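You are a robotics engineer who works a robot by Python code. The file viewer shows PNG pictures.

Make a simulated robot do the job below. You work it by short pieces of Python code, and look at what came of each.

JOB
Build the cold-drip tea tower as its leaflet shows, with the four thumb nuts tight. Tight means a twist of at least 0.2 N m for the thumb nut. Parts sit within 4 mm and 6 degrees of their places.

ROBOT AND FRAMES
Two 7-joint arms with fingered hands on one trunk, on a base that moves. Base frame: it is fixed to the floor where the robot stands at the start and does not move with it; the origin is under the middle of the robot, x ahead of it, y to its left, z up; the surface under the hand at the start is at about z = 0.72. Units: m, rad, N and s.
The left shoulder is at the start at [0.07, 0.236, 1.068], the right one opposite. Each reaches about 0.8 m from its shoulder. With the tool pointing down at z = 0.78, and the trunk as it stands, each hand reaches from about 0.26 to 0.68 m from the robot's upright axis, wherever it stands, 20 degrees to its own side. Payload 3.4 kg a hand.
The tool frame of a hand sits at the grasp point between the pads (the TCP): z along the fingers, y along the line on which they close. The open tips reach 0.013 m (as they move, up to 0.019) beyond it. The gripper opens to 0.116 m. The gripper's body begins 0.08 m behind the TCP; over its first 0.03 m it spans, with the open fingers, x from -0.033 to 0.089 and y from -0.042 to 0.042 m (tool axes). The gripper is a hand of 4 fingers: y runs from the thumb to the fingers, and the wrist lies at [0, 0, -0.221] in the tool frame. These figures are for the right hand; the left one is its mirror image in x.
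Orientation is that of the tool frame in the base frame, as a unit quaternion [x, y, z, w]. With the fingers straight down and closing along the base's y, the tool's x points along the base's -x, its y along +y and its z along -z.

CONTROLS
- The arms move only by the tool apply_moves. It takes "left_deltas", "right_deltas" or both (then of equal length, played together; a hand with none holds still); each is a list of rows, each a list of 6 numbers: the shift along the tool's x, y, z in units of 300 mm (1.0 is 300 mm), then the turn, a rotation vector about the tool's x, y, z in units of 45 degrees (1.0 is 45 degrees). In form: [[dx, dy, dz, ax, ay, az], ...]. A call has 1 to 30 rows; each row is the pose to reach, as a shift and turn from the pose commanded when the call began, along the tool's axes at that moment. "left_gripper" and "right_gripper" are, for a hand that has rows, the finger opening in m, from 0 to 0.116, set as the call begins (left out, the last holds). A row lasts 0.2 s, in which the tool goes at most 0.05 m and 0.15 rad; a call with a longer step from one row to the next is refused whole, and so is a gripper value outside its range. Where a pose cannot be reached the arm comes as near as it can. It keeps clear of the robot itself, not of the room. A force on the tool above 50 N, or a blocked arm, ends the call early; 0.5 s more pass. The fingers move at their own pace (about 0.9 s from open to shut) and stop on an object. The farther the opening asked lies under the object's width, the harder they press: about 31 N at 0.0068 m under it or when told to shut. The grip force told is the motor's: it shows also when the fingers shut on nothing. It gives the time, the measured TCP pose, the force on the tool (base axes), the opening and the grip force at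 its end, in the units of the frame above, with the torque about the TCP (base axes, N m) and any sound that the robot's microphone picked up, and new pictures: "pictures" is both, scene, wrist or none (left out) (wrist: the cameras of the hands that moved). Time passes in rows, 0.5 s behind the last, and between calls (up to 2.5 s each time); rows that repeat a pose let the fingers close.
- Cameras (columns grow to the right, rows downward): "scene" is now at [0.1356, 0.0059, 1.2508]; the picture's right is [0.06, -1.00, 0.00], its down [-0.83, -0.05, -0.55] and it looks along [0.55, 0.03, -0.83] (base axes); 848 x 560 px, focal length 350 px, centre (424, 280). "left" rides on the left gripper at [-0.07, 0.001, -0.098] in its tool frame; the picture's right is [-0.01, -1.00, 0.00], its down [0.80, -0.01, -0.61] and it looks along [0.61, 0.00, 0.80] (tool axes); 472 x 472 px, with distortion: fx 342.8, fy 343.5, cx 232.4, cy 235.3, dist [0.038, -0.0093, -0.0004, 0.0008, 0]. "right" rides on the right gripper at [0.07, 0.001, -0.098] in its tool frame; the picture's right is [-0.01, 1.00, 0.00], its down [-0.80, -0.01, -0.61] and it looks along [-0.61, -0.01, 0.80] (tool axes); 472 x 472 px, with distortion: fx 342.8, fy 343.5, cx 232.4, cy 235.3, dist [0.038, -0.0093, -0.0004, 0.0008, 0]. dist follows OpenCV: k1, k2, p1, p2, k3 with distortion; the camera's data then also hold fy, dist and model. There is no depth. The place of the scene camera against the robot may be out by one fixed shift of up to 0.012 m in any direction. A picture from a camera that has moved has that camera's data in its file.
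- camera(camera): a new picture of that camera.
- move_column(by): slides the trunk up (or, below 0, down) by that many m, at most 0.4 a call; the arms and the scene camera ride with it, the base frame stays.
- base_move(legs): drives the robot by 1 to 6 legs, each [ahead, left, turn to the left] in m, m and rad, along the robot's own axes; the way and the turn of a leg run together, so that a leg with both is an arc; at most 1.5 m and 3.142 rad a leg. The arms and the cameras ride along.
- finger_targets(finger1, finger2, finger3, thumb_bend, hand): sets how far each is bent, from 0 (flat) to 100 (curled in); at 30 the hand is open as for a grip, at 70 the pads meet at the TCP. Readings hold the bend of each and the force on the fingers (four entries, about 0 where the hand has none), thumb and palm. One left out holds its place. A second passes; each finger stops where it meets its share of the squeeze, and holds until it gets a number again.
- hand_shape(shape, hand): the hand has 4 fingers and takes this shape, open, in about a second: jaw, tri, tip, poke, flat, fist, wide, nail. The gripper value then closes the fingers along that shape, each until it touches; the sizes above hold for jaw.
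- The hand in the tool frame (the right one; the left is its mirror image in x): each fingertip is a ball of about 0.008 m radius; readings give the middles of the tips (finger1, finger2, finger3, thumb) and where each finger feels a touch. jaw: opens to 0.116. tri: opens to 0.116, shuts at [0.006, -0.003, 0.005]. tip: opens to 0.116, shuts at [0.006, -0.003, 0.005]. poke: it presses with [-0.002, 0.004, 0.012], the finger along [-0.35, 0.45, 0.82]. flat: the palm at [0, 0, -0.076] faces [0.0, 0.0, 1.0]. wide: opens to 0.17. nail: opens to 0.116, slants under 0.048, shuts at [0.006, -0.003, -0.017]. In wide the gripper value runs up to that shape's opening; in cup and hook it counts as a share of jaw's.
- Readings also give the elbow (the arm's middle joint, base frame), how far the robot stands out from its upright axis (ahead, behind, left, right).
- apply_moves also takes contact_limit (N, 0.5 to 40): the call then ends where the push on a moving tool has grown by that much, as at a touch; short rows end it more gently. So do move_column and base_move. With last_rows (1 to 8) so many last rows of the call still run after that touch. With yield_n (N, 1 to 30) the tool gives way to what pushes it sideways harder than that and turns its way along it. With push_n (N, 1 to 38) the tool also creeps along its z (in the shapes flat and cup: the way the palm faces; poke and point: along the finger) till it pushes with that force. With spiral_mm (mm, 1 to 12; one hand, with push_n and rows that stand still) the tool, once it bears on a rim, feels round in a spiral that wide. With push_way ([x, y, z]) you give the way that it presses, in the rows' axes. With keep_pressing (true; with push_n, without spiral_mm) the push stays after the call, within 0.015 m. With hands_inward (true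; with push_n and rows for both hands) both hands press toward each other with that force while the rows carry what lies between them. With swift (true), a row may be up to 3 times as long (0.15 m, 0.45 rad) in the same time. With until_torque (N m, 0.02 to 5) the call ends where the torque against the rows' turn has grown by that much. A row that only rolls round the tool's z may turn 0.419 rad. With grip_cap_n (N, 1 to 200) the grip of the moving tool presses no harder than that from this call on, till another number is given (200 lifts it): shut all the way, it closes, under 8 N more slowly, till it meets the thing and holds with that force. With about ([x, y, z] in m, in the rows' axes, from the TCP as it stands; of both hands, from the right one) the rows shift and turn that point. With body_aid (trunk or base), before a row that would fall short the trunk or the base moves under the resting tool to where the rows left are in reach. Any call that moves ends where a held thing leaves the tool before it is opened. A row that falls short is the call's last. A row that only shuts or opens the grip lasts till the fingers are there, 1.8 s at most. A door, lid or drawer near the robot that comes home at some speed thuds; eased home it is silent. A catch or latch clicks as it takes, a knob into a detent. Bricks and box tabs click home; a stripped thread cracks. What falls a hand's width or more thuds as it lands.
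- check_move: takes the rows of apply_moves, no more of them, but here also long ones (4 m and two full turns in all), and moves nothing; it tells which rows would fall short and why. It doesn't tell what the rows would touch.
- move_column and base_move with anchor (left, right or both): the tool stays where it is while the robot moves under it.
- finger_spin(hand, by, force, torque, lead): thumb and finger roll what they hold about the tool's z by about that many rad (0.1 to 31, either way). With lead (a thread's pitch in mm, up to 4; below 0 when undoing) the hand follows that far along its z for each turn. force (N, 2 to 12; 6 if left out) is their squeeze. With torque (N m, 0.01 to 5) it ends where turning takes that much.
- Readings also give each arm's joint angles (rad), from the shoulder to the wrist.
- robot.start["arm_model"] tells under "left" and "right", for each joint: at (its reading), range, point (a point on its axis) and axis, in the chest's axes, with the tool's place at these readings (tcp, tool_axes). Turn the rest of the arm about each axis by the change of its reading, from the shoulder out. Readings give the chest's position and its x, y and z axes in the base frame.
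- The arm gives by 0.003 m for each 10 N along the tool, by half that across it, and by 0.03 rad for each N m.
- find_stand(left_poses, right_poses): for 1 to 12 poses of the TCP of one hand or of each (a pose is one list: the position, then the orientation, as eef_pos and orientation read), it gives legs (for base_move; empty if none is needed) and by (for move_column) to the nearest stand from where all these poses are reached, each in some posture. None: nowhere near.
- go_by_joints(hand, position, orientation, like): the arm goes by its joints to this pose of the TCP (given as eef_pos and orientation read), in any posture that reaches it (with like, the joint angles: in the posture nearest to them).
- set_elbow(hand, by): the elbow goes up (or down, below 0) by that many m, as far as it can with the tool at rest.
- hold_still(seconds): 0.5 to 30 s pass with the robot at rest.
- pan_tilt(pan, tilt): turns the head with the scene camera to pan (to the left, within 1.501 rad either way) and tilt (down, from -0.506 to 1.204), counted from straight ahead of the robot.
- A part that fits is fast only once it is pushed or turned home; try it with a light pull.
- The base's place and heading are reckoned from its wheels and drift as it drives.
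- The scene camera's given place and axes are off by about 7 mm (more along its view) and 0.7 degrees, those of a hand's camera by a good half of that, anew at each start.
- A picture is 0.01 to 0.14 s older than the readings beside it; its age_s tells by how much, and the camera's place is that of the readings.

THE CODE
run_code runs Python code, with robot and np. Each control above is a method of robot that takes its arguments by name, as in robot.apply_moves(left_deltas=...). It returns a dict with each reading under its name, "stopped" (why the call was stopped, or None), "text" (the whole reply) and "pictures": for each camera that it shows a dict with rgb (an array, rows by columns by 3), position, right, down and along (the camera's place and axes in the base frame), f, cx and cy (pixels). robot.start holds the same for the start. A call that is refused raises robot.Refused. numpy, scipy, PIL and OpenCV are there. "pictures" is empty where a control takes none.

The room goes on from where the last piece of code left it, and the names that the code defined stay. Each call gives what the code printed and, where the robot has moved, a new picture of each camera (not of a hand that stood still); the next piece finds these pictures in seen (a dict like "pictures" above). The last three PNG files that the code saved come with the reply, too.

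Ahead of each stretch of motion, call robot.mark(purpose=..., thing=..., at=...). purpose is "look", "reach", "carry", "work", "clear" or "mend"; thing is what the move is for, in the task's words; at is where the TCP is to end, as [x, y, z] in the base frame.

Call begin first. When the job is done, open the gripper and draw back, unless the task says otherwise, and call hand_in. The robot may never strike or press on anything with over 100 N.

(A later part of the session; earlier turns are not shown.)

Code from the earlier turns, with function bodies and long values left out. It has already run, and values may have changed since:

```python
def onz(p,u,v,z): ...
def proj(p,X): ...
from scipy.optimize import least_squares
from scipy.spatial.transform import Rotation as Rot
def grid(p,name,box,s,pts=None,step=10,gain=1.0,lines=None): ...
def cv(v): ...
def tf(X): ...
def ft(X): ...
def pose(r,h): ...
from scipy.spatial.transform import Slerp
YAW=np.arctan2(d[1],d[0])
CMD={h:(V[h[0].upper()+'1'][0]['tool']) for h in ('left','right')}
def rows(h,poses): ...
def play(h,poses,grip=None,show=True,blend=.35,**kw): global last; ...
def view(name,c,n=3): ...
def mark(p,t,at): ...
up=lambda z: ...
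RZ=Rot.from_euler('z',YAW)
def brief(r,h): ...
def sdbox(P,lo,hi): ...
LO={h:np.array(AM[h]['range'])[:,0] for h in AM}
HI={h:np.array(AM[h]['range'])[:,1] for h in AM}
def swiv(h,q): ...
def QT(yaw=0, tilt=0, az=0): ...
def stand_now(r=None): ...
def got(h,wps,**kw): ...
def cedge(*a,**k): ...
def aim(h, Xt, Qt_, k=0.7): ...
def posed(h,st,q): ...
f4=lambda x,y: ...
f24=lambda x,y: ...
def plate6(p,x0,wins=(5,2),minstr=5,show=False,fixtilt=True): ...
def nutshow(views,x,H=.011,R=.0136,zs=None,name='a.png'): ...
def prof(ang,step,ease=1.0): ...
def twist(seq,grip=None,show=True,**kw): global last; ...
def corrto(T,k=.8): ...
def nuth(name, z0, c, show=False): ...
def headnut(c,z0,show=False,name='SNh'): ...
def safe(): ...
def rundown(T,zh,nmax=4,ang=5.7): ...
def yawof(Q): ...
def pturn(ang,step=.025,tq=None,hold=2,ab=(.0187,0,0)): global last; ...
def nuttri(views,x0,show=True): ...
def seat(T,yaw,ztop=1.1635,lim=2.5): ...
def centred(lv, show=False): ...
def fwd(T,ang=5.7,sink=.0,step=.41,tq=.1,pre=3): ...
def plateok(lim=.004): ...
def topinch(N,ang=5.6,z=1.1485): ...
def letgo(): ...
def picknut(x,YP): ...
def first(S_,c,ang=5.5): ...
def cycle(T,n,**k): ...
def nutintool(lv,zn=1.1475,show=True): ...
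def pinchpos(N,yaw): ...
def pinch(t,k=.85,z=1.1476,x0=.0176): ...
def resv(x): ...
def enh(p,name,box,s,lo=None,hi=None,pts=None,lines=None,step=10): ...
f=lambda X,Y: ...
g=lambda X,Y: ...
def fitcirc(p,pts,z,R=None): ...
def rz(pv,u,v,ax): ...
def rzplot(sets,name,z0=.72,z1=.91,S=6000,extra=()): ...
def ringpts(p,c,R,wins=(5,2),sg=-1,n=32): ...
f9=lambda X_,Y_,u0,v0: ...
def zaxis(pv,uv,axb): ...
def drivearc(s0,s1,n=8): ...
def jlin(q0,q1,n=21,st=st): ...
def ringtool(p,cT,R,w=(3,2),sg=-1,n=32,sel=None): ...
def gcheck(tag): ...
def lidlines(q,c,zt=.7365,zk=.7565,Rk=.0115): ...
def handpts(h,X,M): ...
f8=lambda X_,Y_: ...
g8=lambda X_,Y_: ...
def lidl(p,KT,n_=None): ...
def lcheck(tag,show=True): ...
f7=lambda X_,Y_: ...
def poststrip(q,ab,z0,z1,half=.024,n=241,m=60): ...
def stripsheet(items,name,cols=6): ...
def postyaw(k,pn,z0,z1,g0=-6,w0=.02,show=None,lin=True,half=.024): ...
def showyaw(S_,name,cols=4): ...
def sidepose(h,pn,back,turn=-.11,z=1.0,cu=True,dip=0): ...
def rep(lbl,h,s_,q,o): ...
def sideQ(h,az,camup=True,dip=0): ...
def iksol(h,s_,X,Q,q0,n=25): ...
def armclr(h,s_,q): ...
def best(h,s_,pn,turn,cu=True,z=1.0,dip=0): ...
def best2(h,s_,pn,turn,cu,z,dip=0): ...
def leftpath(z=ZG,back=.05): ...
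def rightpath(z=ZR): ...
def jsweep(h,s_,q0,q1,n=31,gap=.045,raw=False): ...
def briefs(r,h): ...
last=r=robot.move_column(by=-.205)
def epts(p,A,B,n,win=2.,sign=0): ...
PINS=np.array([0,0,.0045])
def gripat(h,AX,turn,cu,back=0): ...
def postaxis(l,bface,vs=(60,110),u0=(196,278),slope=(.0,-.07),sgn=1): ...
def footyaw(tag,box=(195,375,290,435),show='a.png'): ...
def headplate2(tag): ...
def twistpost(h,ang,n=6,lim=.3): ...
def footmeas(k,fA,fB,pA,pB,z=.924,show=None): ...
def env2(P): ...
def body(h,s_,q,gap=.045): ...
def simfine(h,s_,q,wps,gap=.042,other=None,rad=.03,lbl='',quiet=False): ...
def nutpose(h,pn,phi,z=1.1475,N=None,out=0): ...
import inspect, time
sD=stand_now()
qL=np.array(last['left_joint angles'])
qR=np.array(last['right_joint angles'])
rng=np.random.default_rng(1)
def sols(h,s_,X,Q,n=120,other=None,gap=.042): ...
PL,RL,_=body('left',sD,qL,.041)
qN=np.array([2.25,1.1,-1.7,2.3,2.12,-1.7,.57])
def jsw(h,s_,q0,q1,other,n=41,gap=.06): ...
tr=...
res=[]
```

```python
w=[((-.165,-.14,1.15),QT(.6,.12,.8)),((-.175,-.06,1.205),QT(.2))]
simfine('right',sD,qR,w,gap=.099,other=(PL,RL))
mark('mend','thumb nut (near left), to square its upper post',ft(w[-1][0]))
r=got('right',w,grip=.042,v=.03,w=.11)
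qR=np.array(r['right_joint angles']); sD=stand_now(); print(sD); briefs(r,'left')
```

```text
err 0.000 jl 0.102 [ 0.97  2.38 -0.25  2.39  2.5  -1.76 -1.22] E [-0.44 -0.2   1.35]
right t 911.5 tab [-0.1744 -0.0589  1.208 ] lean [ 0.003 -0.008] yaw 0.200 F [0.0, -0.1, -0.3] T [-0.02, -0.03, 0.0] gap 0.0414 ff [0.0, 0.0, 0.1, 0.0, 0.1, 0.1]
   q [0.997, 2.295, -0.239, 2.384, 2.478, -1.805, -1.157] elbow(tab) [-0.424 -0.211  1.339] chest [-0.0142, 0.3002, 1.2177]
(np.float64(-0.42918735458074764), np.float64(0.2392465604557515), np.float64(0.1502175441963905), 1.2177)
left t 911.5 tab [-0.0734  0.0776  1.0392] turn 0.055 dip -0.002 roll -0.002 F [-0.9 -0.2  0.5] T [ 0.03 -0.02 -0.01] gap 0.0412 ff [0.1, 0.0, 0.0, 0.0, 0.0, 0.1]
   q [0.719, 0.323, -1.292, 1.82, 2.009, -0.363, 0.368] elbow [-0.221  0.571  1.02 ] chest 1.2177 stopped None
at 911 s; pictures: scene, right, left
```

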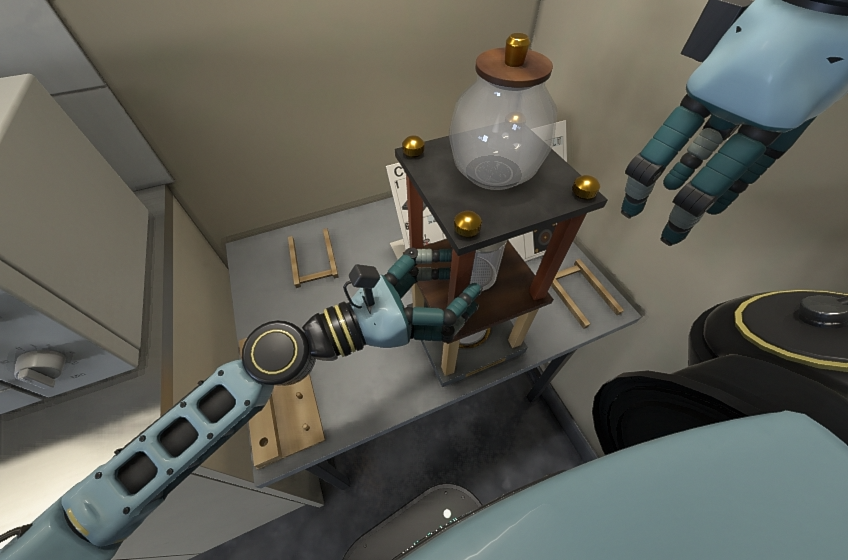

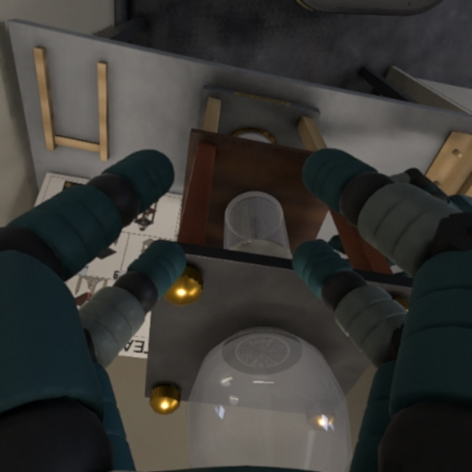

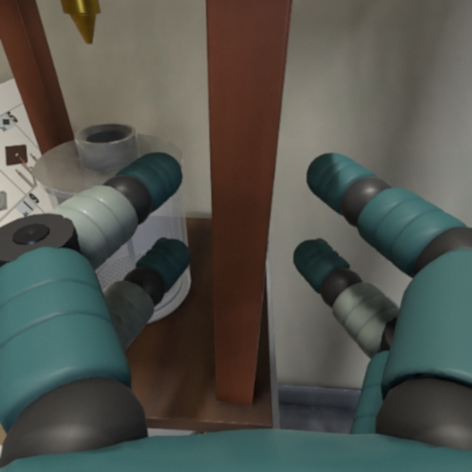

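```python
qL=np.array(last['left_joint angles']); PL,RL,_=body('left',sD,qL,.041)
for zt,out in((1.19,.0),(1.20,.01),(1.21,.02)):
  for qq in([2.25,1.1,-1.7,2.3,2.12,-1.7,.57],[2.45,1.08,-1.9,2.3,2.17,-1.65,.52]):
    X,Q=nutpose('right','NL',-.2,zt,out=out); q2,e=iksol('right',sD,X,Q,qq)
    s,tr=jsw('right',sD,qR,q2,(PL,RL),gap=.042); print(zt,out,q2.round(2),'sw %.2f'%swiv('right',q2),s,'zmin',tr[:,2].min().round(3))
print(tr[::5].round(3))
for t in np.linspace(0,1,6): print(posed('right',sD,qR+t*(q2-qR))[2][1:].round(2).ravel())
```

```text
1.19 0.0 [ 2.33  1.06 -1.67  2.2   2.21 -1.8   0.76] sw 0.14 plates 0.036 posts 0.048 globe 0.028 arm 0.063 zmin 1.19
1.19 0.0 [ 2.52  1.04 -1.88  2.2   2.26 -1.73  0.7 ] sw 0.25 plates 0.036 posts 0.047 globe 0.035 arm 0.063 zmin 1.19
1.2 0.01 [ 2.35  1.03 -1.66  2.19  2.25 -1.81  0.78] sw 0.16 plates 0.042 posts 0.055 globe 0.034 arm 0.066 zmin 1.196
1.2 0.01 [ 2.54  1.01 -1.86  2.19  2.29 -1.74  0.72] sw 0.27 plates 0.043 posts 0.056 globe 0.040 arm 0.066 zmin 1.197
1.21 0.02 [ 2.37  1.   -1.64  2.17  2.28 -1.82  0.81] sw 0.18 plates 0.048 posts 0.060 globe 0.039 zmin 1.2
1.21 0.02 [ 2.56  0.98 -1.84  2.17  2.33 -1.75  0.75] sw 0.30 plates 0.048 posts 0.060 globe 0.045 zmin 1.2
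[[-0.173 -0.059  1.209]
 [-0.159 -0.048  1.203]
 [-0.144 -0.028  1.2  ]
 [-0.13  -0.002  1.201]
 [-0.12   0.027  1.204]
 [-0.114  0.056  1.208]
 [-0.111  0.08   1.21 ]
 [-0.106  0.097  1.21 ]
 [-0.098  0.103  1.21 ]]
[-0.43 -0.21  1.34 -0.18 -0.06  1.43]
[-0.38 -0.25  1.27 -0.16 -0.1   1.41]
[-0.32 -0.26  1.23 -0.13 -0.09  1.4 ]
[-0.25 -0.25  1.24 -0.1  -0.04  1.41]
[-0.2  -0.22  1.29 -0.09  0.03  1.42]
[-0.19 -0.18  1.36 -0.1   0.1   1.43]
at 911 s; pictures: none, as the robot has not moved
```

```python
X,Q=nutpose('right','NL',-.2,1.195,out=.004); q2,e=iksol('right',sD,X,Q,[2.5,1.03,-1.85,2.2,2.27,-1.74,.7]); print(jsw('right',sD,qR,q2,(PL,RL),gap=.042)[0],q2.round(2))
mark('mend','thumb nut (near left), to square its upper post',ft(X))
last=r=robot.go_by_joints(hand='right',position=ft(X).tolist(),orientation=(RZ*Q).as_quat().tolist(),like=q2.tolist())
CMD['right']=pose(r,'right'); brief(r,'right'); briefs(r,'left'); print(X)
```

```text
plates 0.039 posts 0.051 globe 0.037 arm 0.065 [ 2.51  1.03 -1.85  2.19  2.27 -1.75  0.72]
right t 913.9 tab [-0.0871  0.0916  1.1956] lean [-0.006  0.001] yaw -0.986 F [-0.7, -0.3, 0.0] T [0.0, -0.01, -0.02] gap 0.0416 ff [0.0, 0.0, 0.0, 0.1, 0.0, 0.1]
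   q [2.457, 1.045, -1.789, 2.192, 2.255, -1.768, 0.731] elbow(tab) [-0.186 -0.187  1.341] chest [-0.0125, 0.3009, 1.2191]
left t 913.9 tab [-0.0736  0.078   1.0393] turn 0.056 dip -0.003 roll -0.003 F [-0.3  0.1 -0.2] T [-0.02 -0.02  0.01] gap 0.0412 ff [0.1, 0.1, 0.1, 0.1, 0.0, 0.0]
   q [0.719, 0.325, -1.297, 1.82, 2.018, -0.358, 0.358] elbow [-0.224  0.571  1.023] chest 1.2191 stopped None
[-0.0871  0.0912  1.195 ]
at 914 s; pictures: scene, right, left
```

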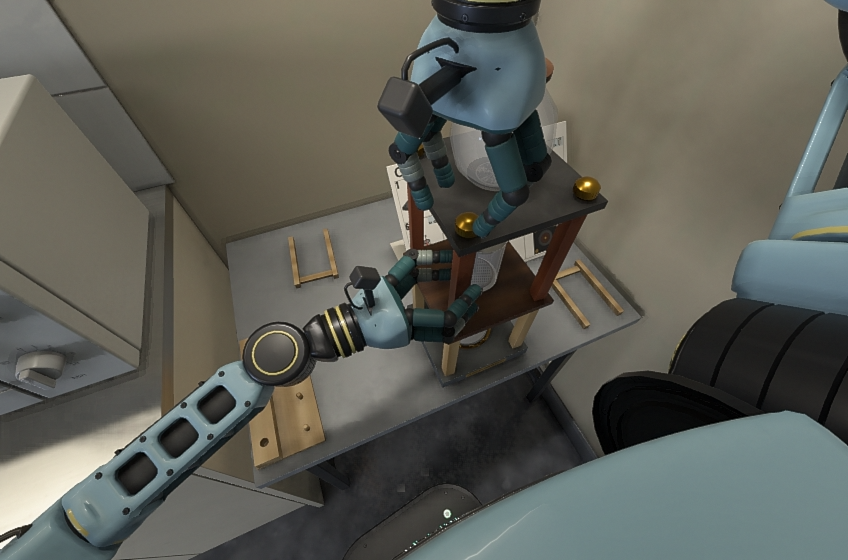

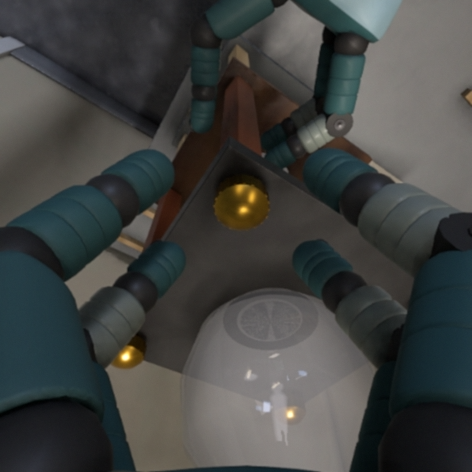

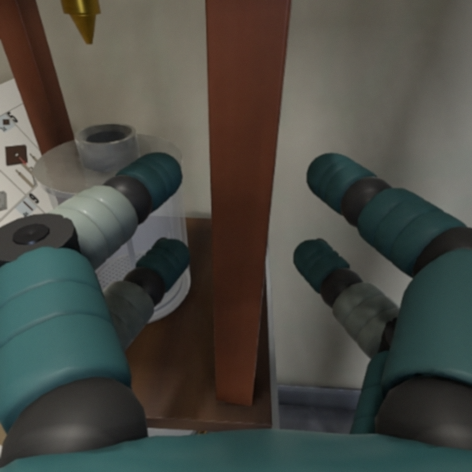

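```python
SX={'left':1,'right':-1}
def nutin(h,lv,zn=1.1475,show=True,x0=None):
    X,Q=lv['tool']; c=X+Q.apply([.019*SX[h],0,0]); c[2]=zn; x=tf(c) if x0 is None else np.array([*x0[:2],zn]); d=Q.apply([-SX[h],0,0]); az=yawof(Q)+(np.pi if h=='right' else 0)
    g_=dict(lv); a=lv['rgb'].astype(float); m=np.clip((a[...,0]-a[...,2])/(a.sum(2)+40)*600,0,255); g_['rgb']=np.repeat(m[...,None],3,2).astype(np.uint8)
    for w in(8,4,2.5):
        obs=cedge(g_ if w>3 else lv,ft(x),.0136,w,-1 if w>3 else 0,n=40,sel=lambda t:-.8<np.cos(t-az)<.15)
        obs+=cedge(lv,ft(x),.0136,min(w,4),0,n=40,sel=lambda t:np.cos(t-az)>.75) if w<5 else []
        s=least_squares(lambda p:np.array([np.linalg.norm(tf(onz(lv,*e,zn))[:2]-p)-.0136 for e in obs])*1e3,x[:2],x_scale=1e-3,loss='cauchy',f_scale=.3); x[:2]=s.x
    t=Q.inv().apply(ft(x)-X); print('   nut',x.round(4),'in tool',t.round(4),(np.abs(s.fun)<.5).sum(),len(obs))
    if show: nutshow([(lv,55)],x,H=.0105,R=.0136)
    return x,t
rv=view('RN0','right'); x,t=nutin('right',rv)
print(YAW)
```

```text
nut [-0.0731  0.074   1.1475] in tool [-0.0225  0.0018  0.0475] 21 23
-0.14551757880359847
at 914 s; pictures: q.png, a.png
```

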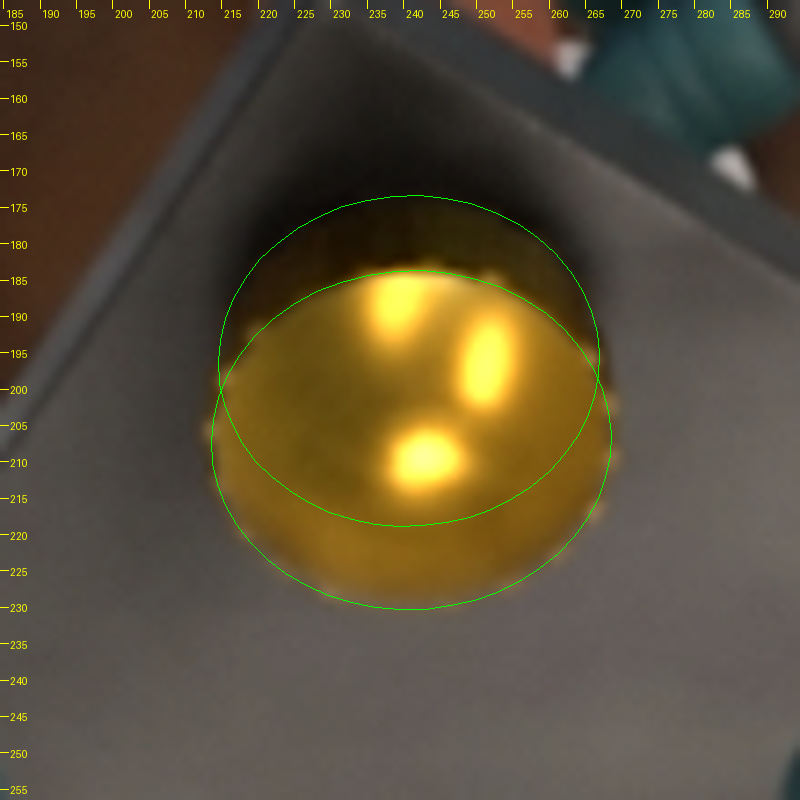

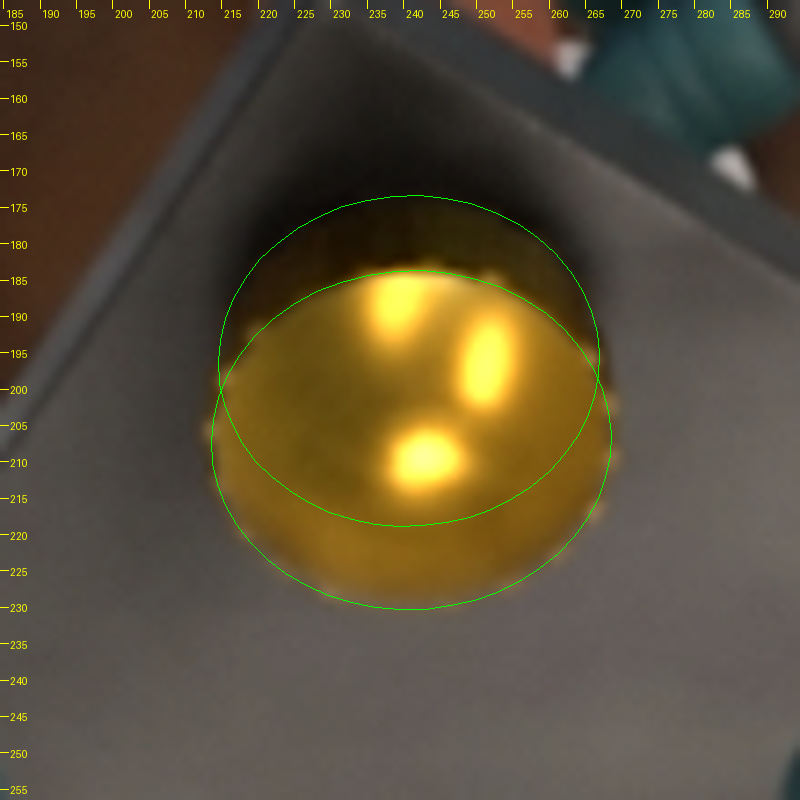

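```python
xp=plate6(rv,[0,0,1.131,0],show=True)
print(PINS)
X,Q=pose(last,'left'); print('post in left tool',Q.inv().apply(ft([-.0738,.0725,1.039])-X).round(4), 'CMD-meas',RZ.inv().apply(CMD['left'][0]-X))
lv=view('LN0','left')
for z0,z1 in((.95,.99),(.99,1.03),(1.03,1.07)):
    print(postyaw('LN0','NL',z0,z1,lin=False), postyaw('RN0','NL',z0,z1,lin=False))
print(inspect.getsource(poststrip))
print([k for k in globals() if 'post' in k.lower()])
```

```text
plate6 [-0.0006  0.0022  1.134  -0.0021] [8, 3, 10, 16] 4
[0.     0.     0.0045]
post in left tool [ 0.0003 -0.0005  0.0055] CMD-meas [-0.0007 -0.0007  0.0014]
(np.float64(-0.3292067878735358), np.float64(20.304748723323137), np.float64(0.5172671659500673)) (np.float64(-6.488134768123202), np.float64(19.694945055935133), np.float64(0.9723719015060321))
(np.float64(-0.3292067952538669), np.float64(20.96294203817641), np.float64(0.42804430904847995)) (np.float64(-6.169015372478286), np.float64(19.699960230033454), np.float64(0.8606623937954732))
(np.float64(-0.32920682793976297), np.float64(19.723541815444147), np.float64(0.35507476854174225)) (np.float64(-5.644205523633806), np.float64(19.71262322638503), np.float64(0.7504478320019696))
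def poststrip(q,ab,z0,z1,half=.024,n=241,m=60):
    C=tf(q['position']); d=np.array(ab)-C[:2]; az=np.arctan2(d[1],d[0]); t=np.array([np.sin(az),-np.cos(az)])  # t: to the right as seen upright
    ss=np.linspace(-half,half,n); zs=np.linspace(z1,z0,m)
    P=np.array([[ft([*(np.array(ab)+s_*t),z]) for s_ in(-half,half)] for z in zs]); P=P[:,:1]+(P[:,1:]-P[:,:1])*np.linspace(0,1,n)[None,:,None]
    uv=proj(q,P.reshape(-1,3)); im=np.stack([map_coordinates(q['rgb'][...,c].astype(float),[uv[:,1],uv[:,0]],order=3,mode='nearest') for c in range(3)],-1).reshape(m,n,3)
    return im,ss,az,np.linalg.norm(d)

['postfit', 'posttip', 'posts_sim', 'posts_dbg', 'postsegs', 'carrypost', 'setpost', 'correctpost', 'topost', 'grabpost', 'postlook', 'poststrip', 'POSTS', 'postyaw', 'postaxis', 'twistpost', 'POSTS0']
at 914 s; pictures: a.png
```

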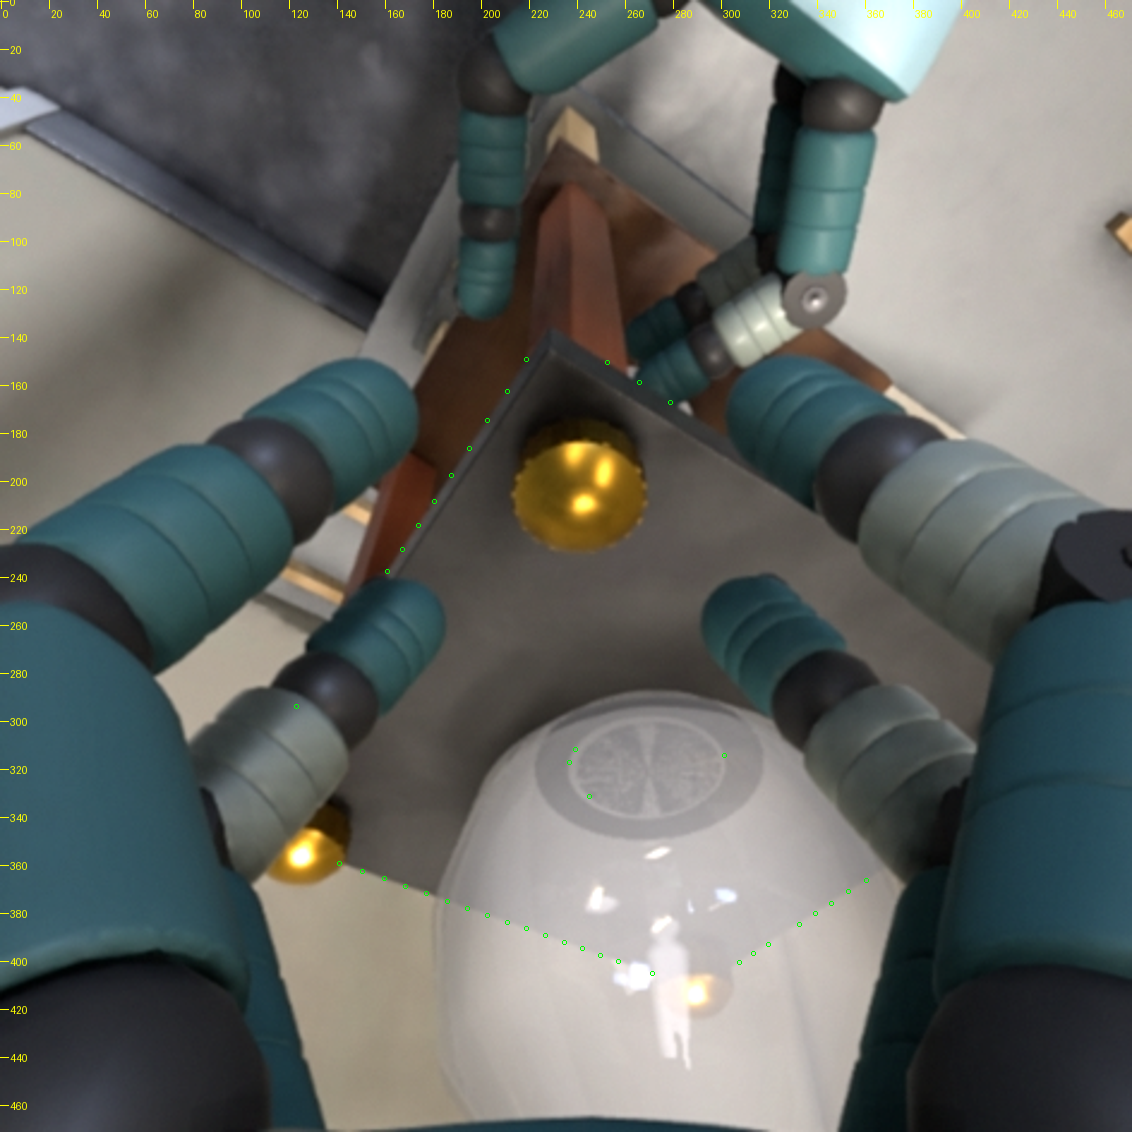

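```python
XR,QR=nutpose('right','NL',-.2,1.157,N=[-.0738,.0750])
XL,QL=gripat('left',[-.0738,.0722,1.039],-.11,True)
def both(tl,tr,n,k=.7,hold=0,**kw):
    # straight, eased rows for both hands to base-frame poses
    global last
    a={}; P={}
    for h,t in(('left',tl),('right',tr)):
        if t is None: continue
        X,Q=CMD[h]; sl=Slerp([0,1],Rot.concatenate([Q,t[1]])); u=np.arange(1,n+1)/n; u=.5*u+.5*(3*u*u-2*u**3)
        P[h]=[(X+(t[0]-X)*s,sl(min(s,1))) for s in u]; P[h]+=[P[h][-1]]*hold; a[h+'_deltas']=rows(h,P[h])
    t=robot.check_move(**a)['text']
    if 'every row' not in t.split('\n')[0]: raise RuntimeError(t)
    last=r=robot.apply_moves(**a,**kw)
    for h,ps in P.items():
        X,Q=pose(r,h); Xc,Qc=ps[-1]
        CMD[h]=(X,Q) if r['stopped'] or np.linalg.norm(X-Xc)>.006 else (Xc+.35*(X-Xc),Rot.concatenate([Qc,Q]).mean(weights=[.65,.35]))
    return r
mark('mend','thumb nut (near left) and its upper post',ft(XR))
r=both(aim('left',XL,QL),aim('right',XR,QR),6)
briefs(r,'left'); brief(r,'right'); print(XR,XL)
rv=view('RN1','right'); x,t=nutin('right',rv,x0=x); xp=plate6(rv,[0,.001,1.131,0],wins=(3,1.5))
X,Q=pose(last,'left'); print('post in left tool',Q.inv().apply(ft([-.0738,.0725,1.039])-X).round(4))
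```

```text
left t 915.6 tab [-0.0726  0.0772  1.0381] turn -0.109 dip -0.000 roll -0.002 F [ 0.3  0.  -0.2] T [0.   0.   0.01] gap 0.0412 ff [0.1, 0.0, 0.0, 0.0, 0.0, 0.0]
   q [0.71, 0.246, -1.204, 1.672, 2.135, -0.637, 0.23] elbow [-0.216  0.553  1.021] chest 1.2191 stopped None
right t 915.6 tab [-0.0834  0.0892  1.1567] lean [ 0.004 -0.002] yaw -0.983 F [0.0, -0.6, -0.5] T [0.01, 0.0, 0.01] gap 0.0416 ff [0.0, 0.0, 0.1, 0.0, 0.0, 0.1]
   q [2.389, 1.093, -1.824, 2.281, 2.155, -1.7, 0.74] elbow(tab) [-0.183 -0.195  1.324] chest [-0.0123, 0.3006, 1.2191]
[-0.084   0.0904  1.157 ] [-0.0733  0.0767  1.039 ]
   nut [-0.0737  0.0739  1.1475] in tool [-0.0183 -0.0005  0.0092] 20 23
plate6 [-0.0019  0.003   1.134  -0.0053] [6, 10, 8, 15] 9
post in left tool [-0.0009 -0.0007  0.0048]
at 916 s; pictures: scene, right, left, q.png, a.png
```

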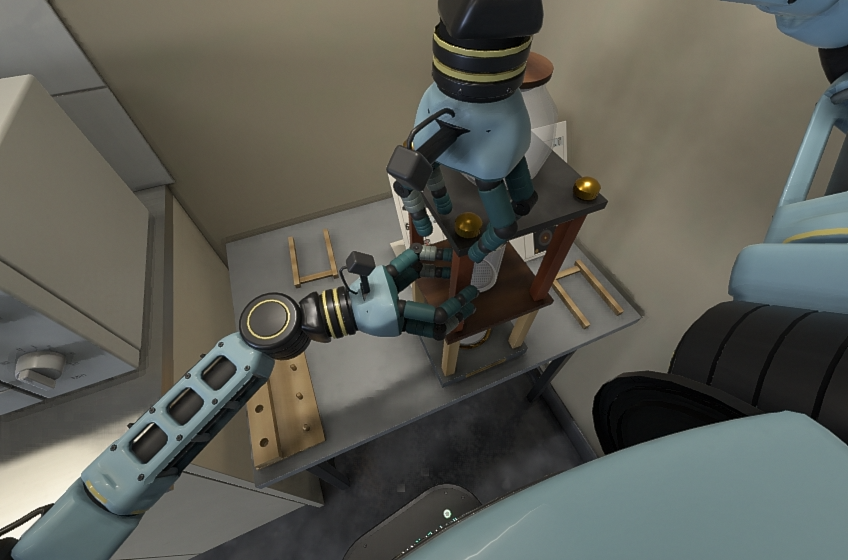

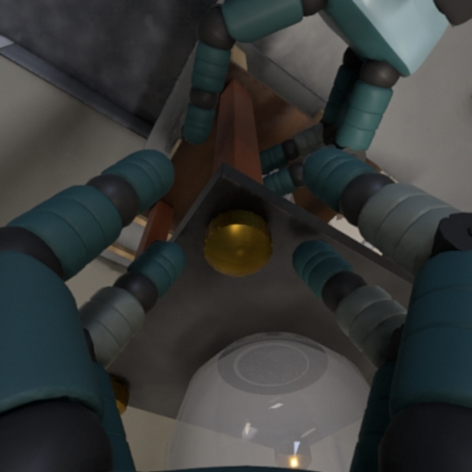

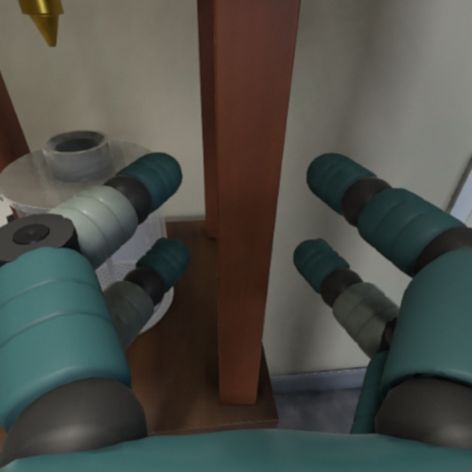

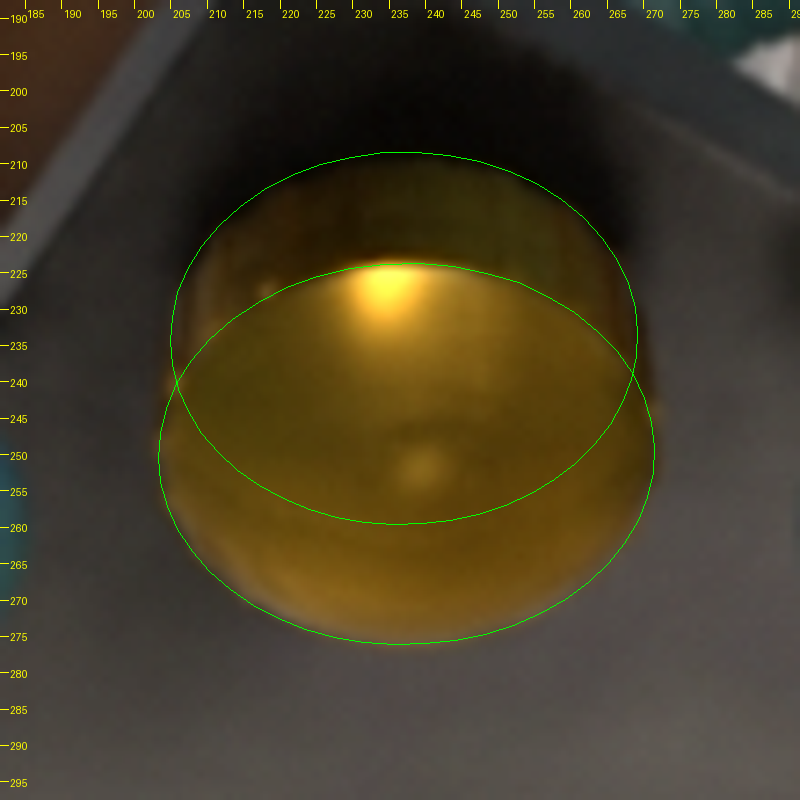

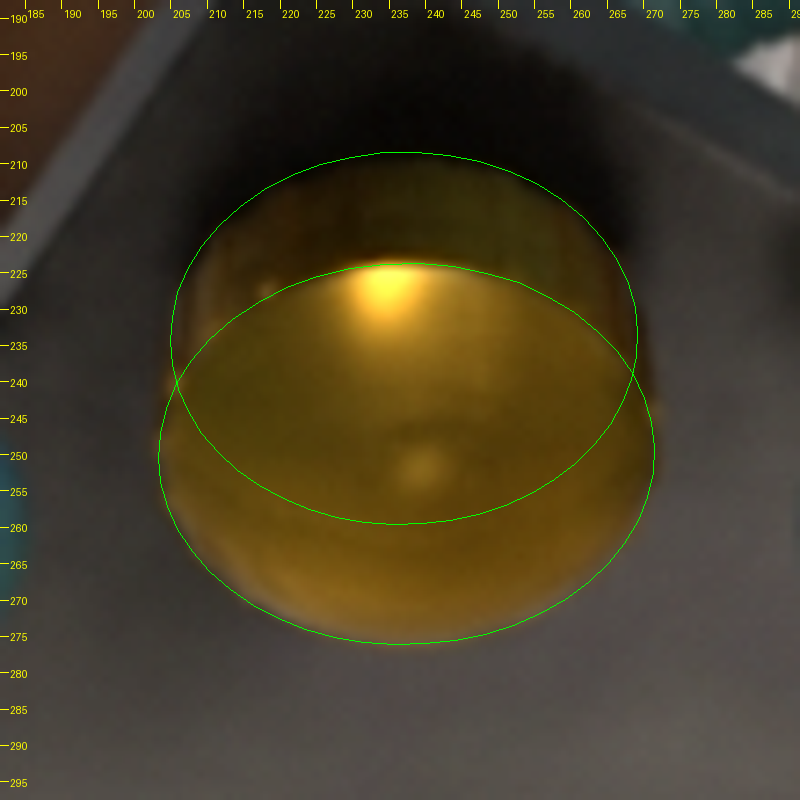

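```python
X,Q=rv['tool']; print('tips px',proj(rv,np.array([X+Q.apply([-.019,s*.0288,.0045]) for s in(-1,1)])).round(1)); print({k:v for k,v in last.items() if 'tip' in k and k.startswith('right')})
Xr,Qr=CMD['right']; Xm,Qm=pose(last,'right')
tr=(Xr+Qr.apply([.0006,-.0005,0])+up(1.149-Xm[2]),Qr)
Xl,Ql=CMD['left']; tl=(Xl+Ql.apply([0,-.0005,0]),Ql)
mark('mend','upper post (near left), held for retightening its thumb nut',tl[0])
r=both(tl,tr,2,hold=6,left_gripper=0.0,grip_cap_n=24)
briefs(r,'left'); brief(r,'right')
rv=view('RN2','right'); x,t=nutin('right',rv,zn=1.149,x0=x,show=False)
grid(rv,'a.png',(120,130,360,330),4,gain=1.8,pts=proj(rv,np.array([rv['tool'][0]+rv['tool'][1].apply([-.019,s*.0288,.0045]) for s in(-1,1)]+[ft(x+up(-.0045))])))
```

```text
tips px [[164.9 261. ]
 [312.9 260.1]]
{'right_fingertips': [[0.0195, 0.0295, 0.0044], [-0.0193, 0.0284, 0.0041], [-0.0187, -0.0292, 0.0038], [0.0195, -0.0292, 0.0047]]}
left t 917.2 tab [-0.0728  0.0768  1.0381] turn -0.107 dip -0.001 roll -0.004 F [-0.2 -0.7 -0.1] T [ 0.04 -0.01  0.03] gap 0.0162 ff [22.7, 21.4, 21.5, 0.0, 22.6, 0.0]
   q [0.712, 0.246, -1.204, 1.674, 2.135, -0.635, 0.232] elbow [-0.216  0.553  1.021] chest 1.219 stopped None
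   | left_touch: [[-0.0193, 0.0103, 0.005], [0.0191, 0.01, 0.0039], [0.0193, -0.01, 0.0037], [-0.0184, -0.0105, 0.0045]]
right t 917.2 tab [-0.0846  0.0898  1.1498] lean [ 0.002 -0.001] yaw -0.983 F [-0.2, -0.7, -0.3] T [0.0, 0.03, 0.0] gap 0.0416 ff [0.0, 0.0, 0.1, 0.0, 0.0, 0.0]
   q [2.377, 1.098, -1.829, 2.297, 2.14, -1.684, 0.747] elbow(tab) [-0.183 -0.195  1.321] chest [-0.0125, 0.3004, 1.219]
   | left_touch: [[-0.0193, 0.0103, 0.005], [0.0191, 0.01, 0.0039], [0.0193, -0.01, 0.0037], [-0.0184, -0.0105, 0.0045]]
   nut [-0.0761  0.0759  1.149 ] in tool [-0.0166 -0.      0.    ] 16 23
at 917 s; pictures: scene, right, left, a.png
```

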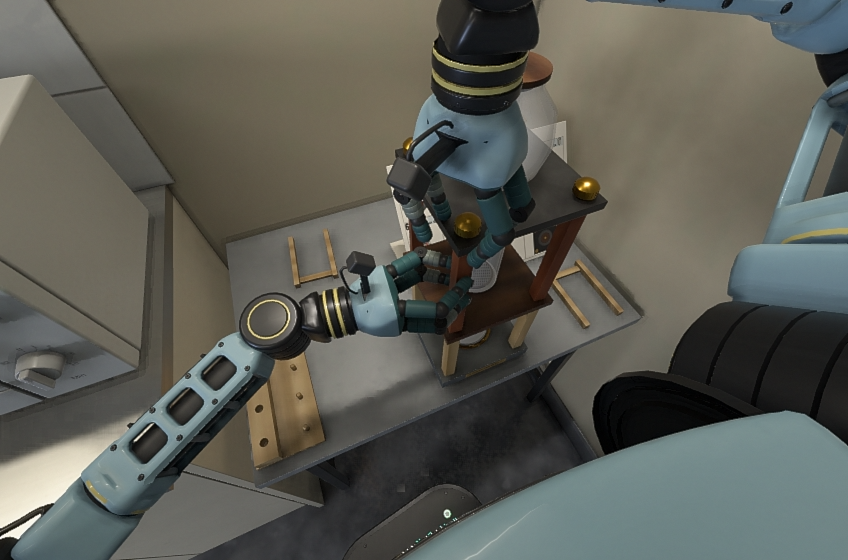

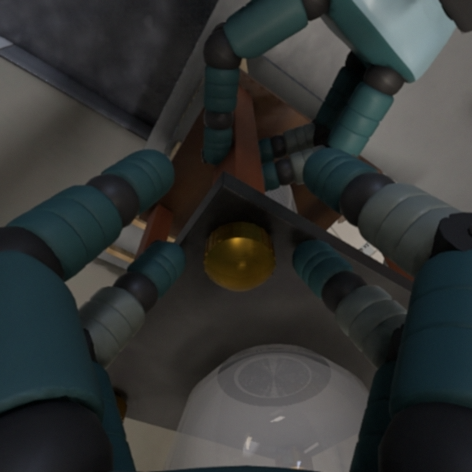

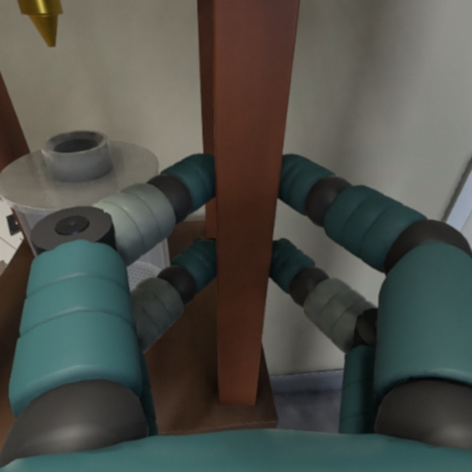

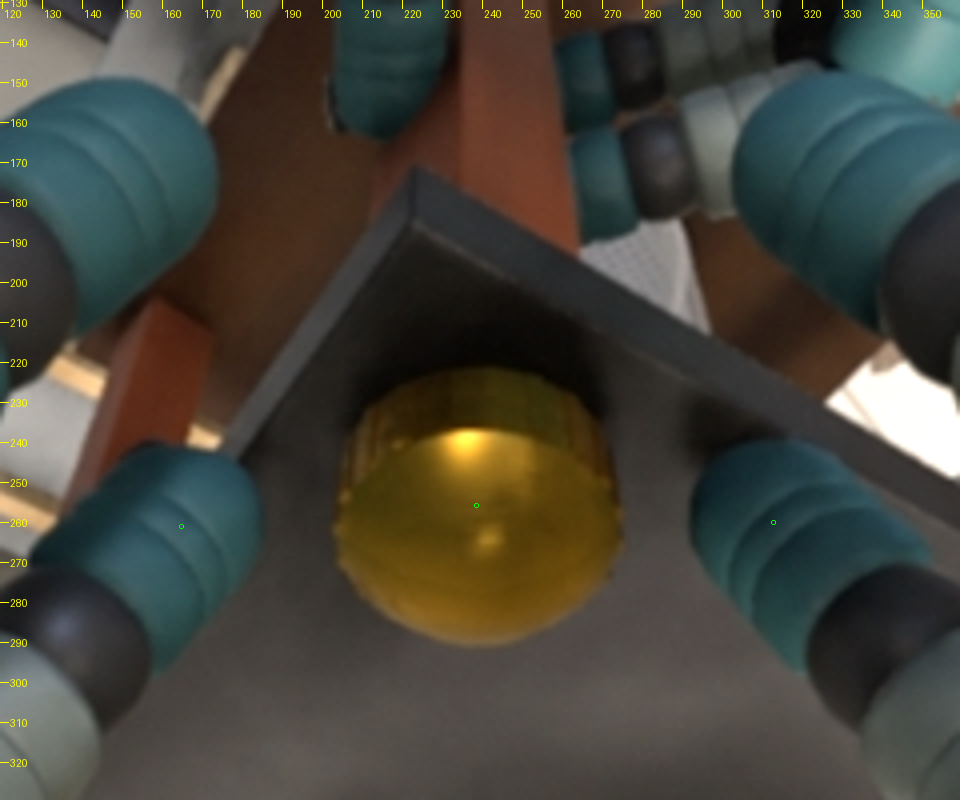

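```python
def twists(r,ab=None):
    # twists (about the upright, counter-clockwise positive) that each hand feels, about the thing it holds
    o={}
    for h in('left','right'):
        X,Q=pose(r,h); F=np.array(r.get(h+'_mean force') or r[h+'_wrist_force']); down=Q.apply([0,0,1])[2]<-.7
        c=[.0187*SX[h],0,.004] if down else [0,0,.004]
        T=np.array(r[h+'_ft_torque'])-np.cross(Q.apply(c),F)
        z=RZ.inv().apply(Q.apply([0,0,1])); ang=yawof(Q) if down else np.arctan2(z[1],z[0])-(-np.pi/2 if h=='left' else np.pi/2)
        print('  ',h,'nut' if down else 'post','angle %.3f twist %.3f'%(ang,T[2]),'F',RZ.inv().apply(F).round(1),'at',tf(X+Q.apply(c)).round(4),'gap',r[h+'_finger_gap'],'ff',r[h+'_finger forces'][:5]); o[h]=T[2]
    if r['stopped']: print('   stopped:',r['stopped'])
    known=('left_','right_','clock','trunk travel','robot x','stands out','chest','head pan','left joints','right joints')
    for l in r['text'].split('\n'):
        if not l.startswith(known) or 'touch' in l: print('   |',l)
    return o
Xr,Qr=CMD['right']
mark('mend','thumb nut (near left), slackened and retightened',Xr)
r=play('right',[(Xr+Qr.apply([.001,0,.0012]),Qr)]*9,grip=0.0,grip_cap_n=200,blend=0,show=False); twists(r)
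rv=view('RN3','right'); x,t=nutin('right',rv,zn=1.1485,x0=x,show=False)
```

```text
left post angle -0.106 twist 0.022 F [-0.5 -0.9  0.3] at [-0.0731  0.0729  1.0381] gap 0.0168 ff [22.8, 21.3, 21.8, 0.1, 22.6]
   right nut angle -0.983 twist 0.040 F [-0.   0.   0.1] at [-0.0744  0.0762  1.1442] gap 0.0038 ff [0.1, 23.7, 23.6, 0.0, 0.0]
   | left_touch: [[-0.0191, 0.0099, 0.0044], [0.0192, 0.0101, 0.0039], [0.0193, -0.0096, 0.004], [-0.0198, -0.0096, 0.0044]]
   | right_touch: [-, [-0.0188, 0.0136, 0.0048], [-0.0184, -0.013, 0.0037], -]
   nut [-0.0745  0.076   1.1485] in tool [-0.0189 -0.0004 -0.0004] 16 23
at 920 s; pictures: scene, right, left
```

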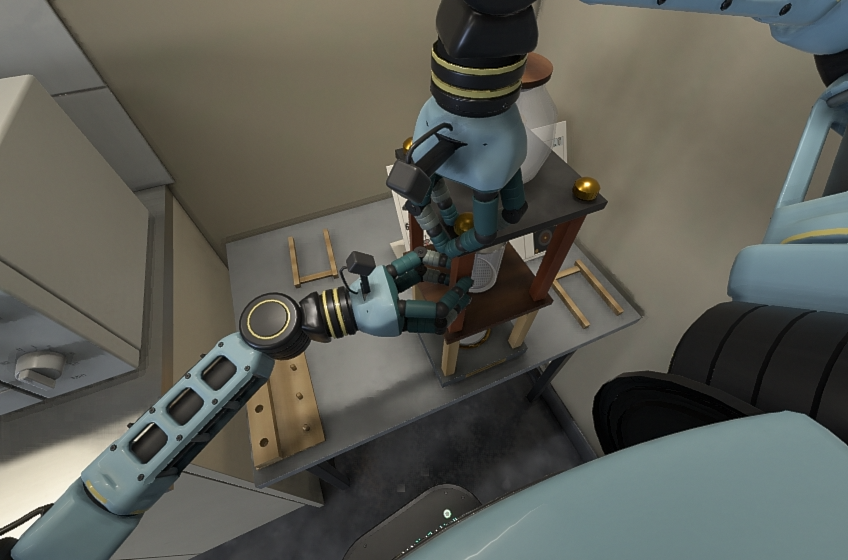

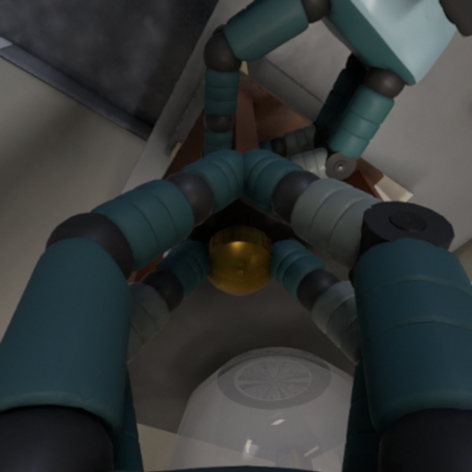

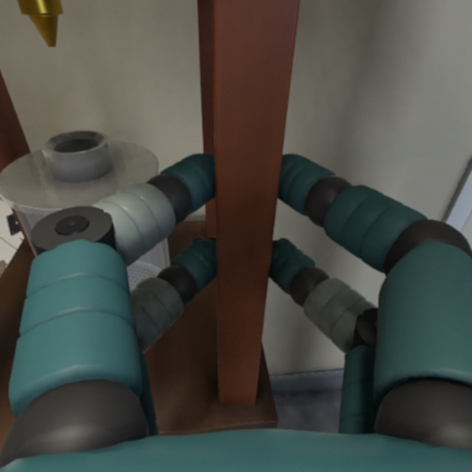

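```python
def turn2(hp,dpost,dnut,n=None,hold=2,**kw):
    # counter-clockwise (seen from above) positive
    global last
    hn='left' if hp=='right' else 'right'; n=n or int(np.ceil(max(abs(dpost)/.02,abs(dnut)/.025,1))); a={}; P={}
    for h,d,c in((hp,dpost,[0,0,.004]),(hn,dnut,[.0187*SX[hn],0,0])):
        if d==0: continue
        X,Q=CMD[h]; C=X+Q.apply(c); ps=[]
        for t in np.arange(1,n+1)/n:
            dR=Rot.from_euler('z',d*t); ps.append((C+dR.apply(X-C),dR*Q))
        P[h]=ps+[ps[-1]]*hold; a[h+'_deltas']=rows(h,P[h])
    t=robot.check_move(**a)['text']
    if 'every row' not in t.split('\n')[0]: raise RuntimeError(t)
    last=r=robot.apply_moves(**a,**kw)
    for h,ps in P.items(): CMD[h]=pose(r,h) if r['stopped'] else ps[-1]
    return twists(r)
turn2('left',.06,.2);
```

```text
left post angle -0.059 twist -0.086 F [ 1.4 -1.3 -0.2] at [-0.0736  0.0724  1.0405] gap 0.017 ff [24.0, 23.1, 22.7, 0.0, 22.7]
   right nut angle -0.790 twist -0.214 F [-2.7 -0.   1.8] at [-0.0743  0.0743  1.1444] gap 0.0043 ff [0.1, 29.1, 31.0, 0.0, 0.0]
   | left_touch: [[-0.0188, 0.0095, 0.0044], [0.0191, 0.0096, 0.0048], [0.0193, -0.0104, 0.0044], [-0.0183, -0.0091, 0.0043]]
   | right_touch: [-, [-0.0178, 0.0122, 0.0043], [-0.019, -0.0133, 0.0043], -]
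at 922 s; pictures: scene, right, left
```

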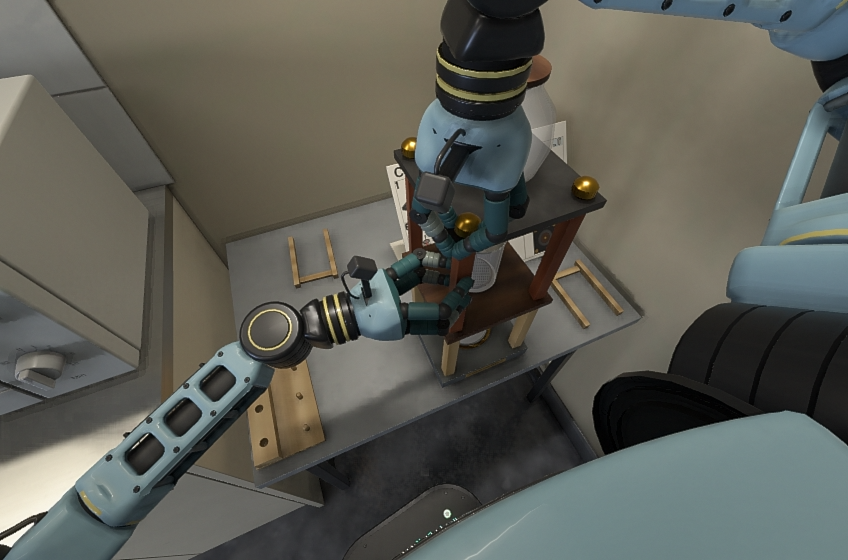

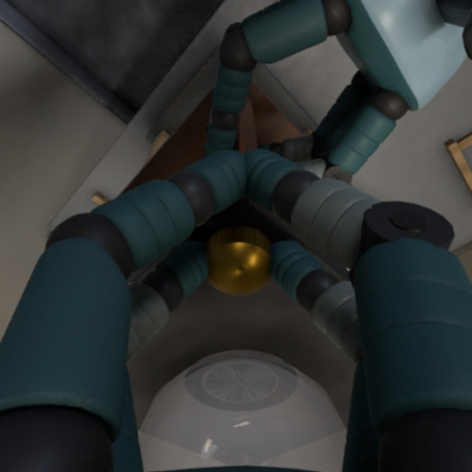

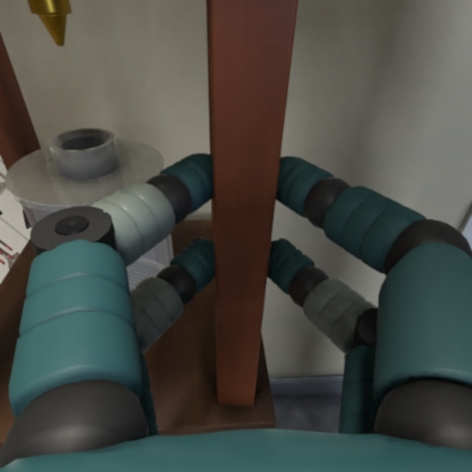

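```python
lv=view('LN1','left',n=5)
grid(lv,'a.png',(190,370,300,440),10,gain=1.8,step=5)
grid(cv('LN0'),'b.png',(190,370,300,440),10,gain=1.8,step=5)
```

```text
at 922 s; pictures: a.png, b.png
```

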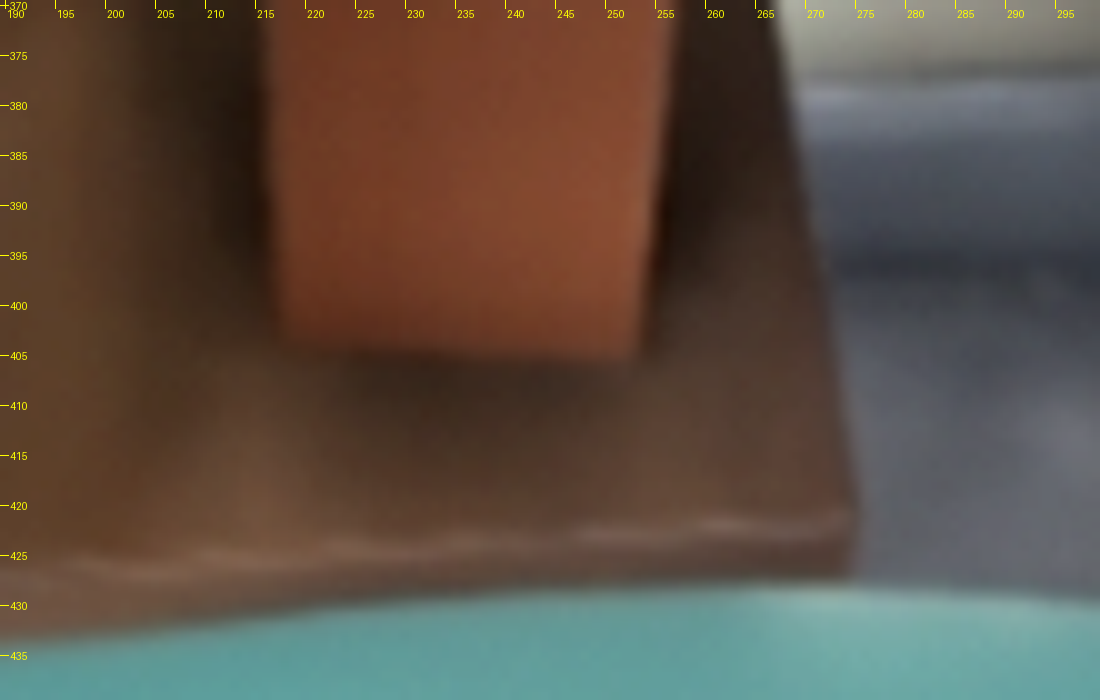

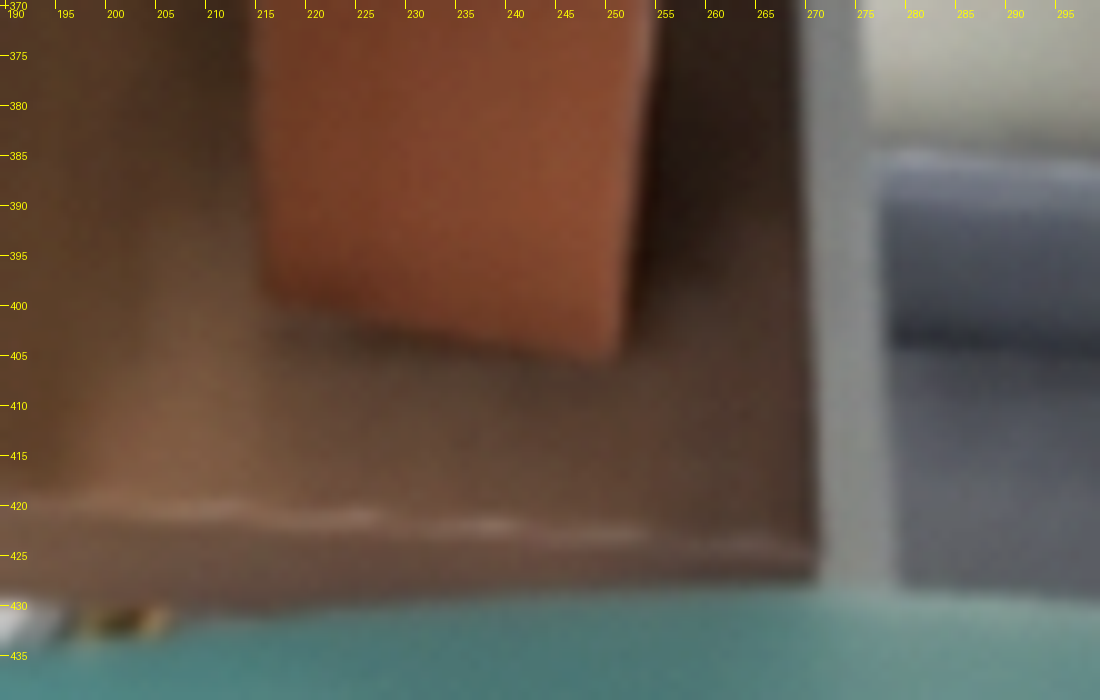

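```python
footmeas('LN1',(222,404),(249,405.5),(200,426),(270,421.5))
turn2('left',0,.25);
```

```text
LN1 foot -3.3 / -6.2 plate 0.6 -> post -5.3
   left post angle -0.058 twist -0.100 F [ 0.1 -0.7 -0. ] at [-0.0734  0.0726  1.0405] gap 0.017 ff [23.7, 22.7, 23.3, 0.0, 22.8]
   right nut angle -0.542 twist -0.158 F [-1.  -1.4 -1.3] at [-0.0734  0.0763  1.1443] gap 0.0043 ff [0.0, 28.5, 30.3, 0.0, 0.0]
   | left_touch: [[-0.0194, 0.0097, 0.0042], [0.0187, 0.01, 0.0034], [0.0186, -0.0099, 0.0043], [-0.0195, -0.0102, 0.0045]]
   | right_touch: [-, [-0.0184, 0.0134, 0.0044], [-0.0194, -0.0129, 0.0043], -]
at 924 s; pictures: scene, right
```

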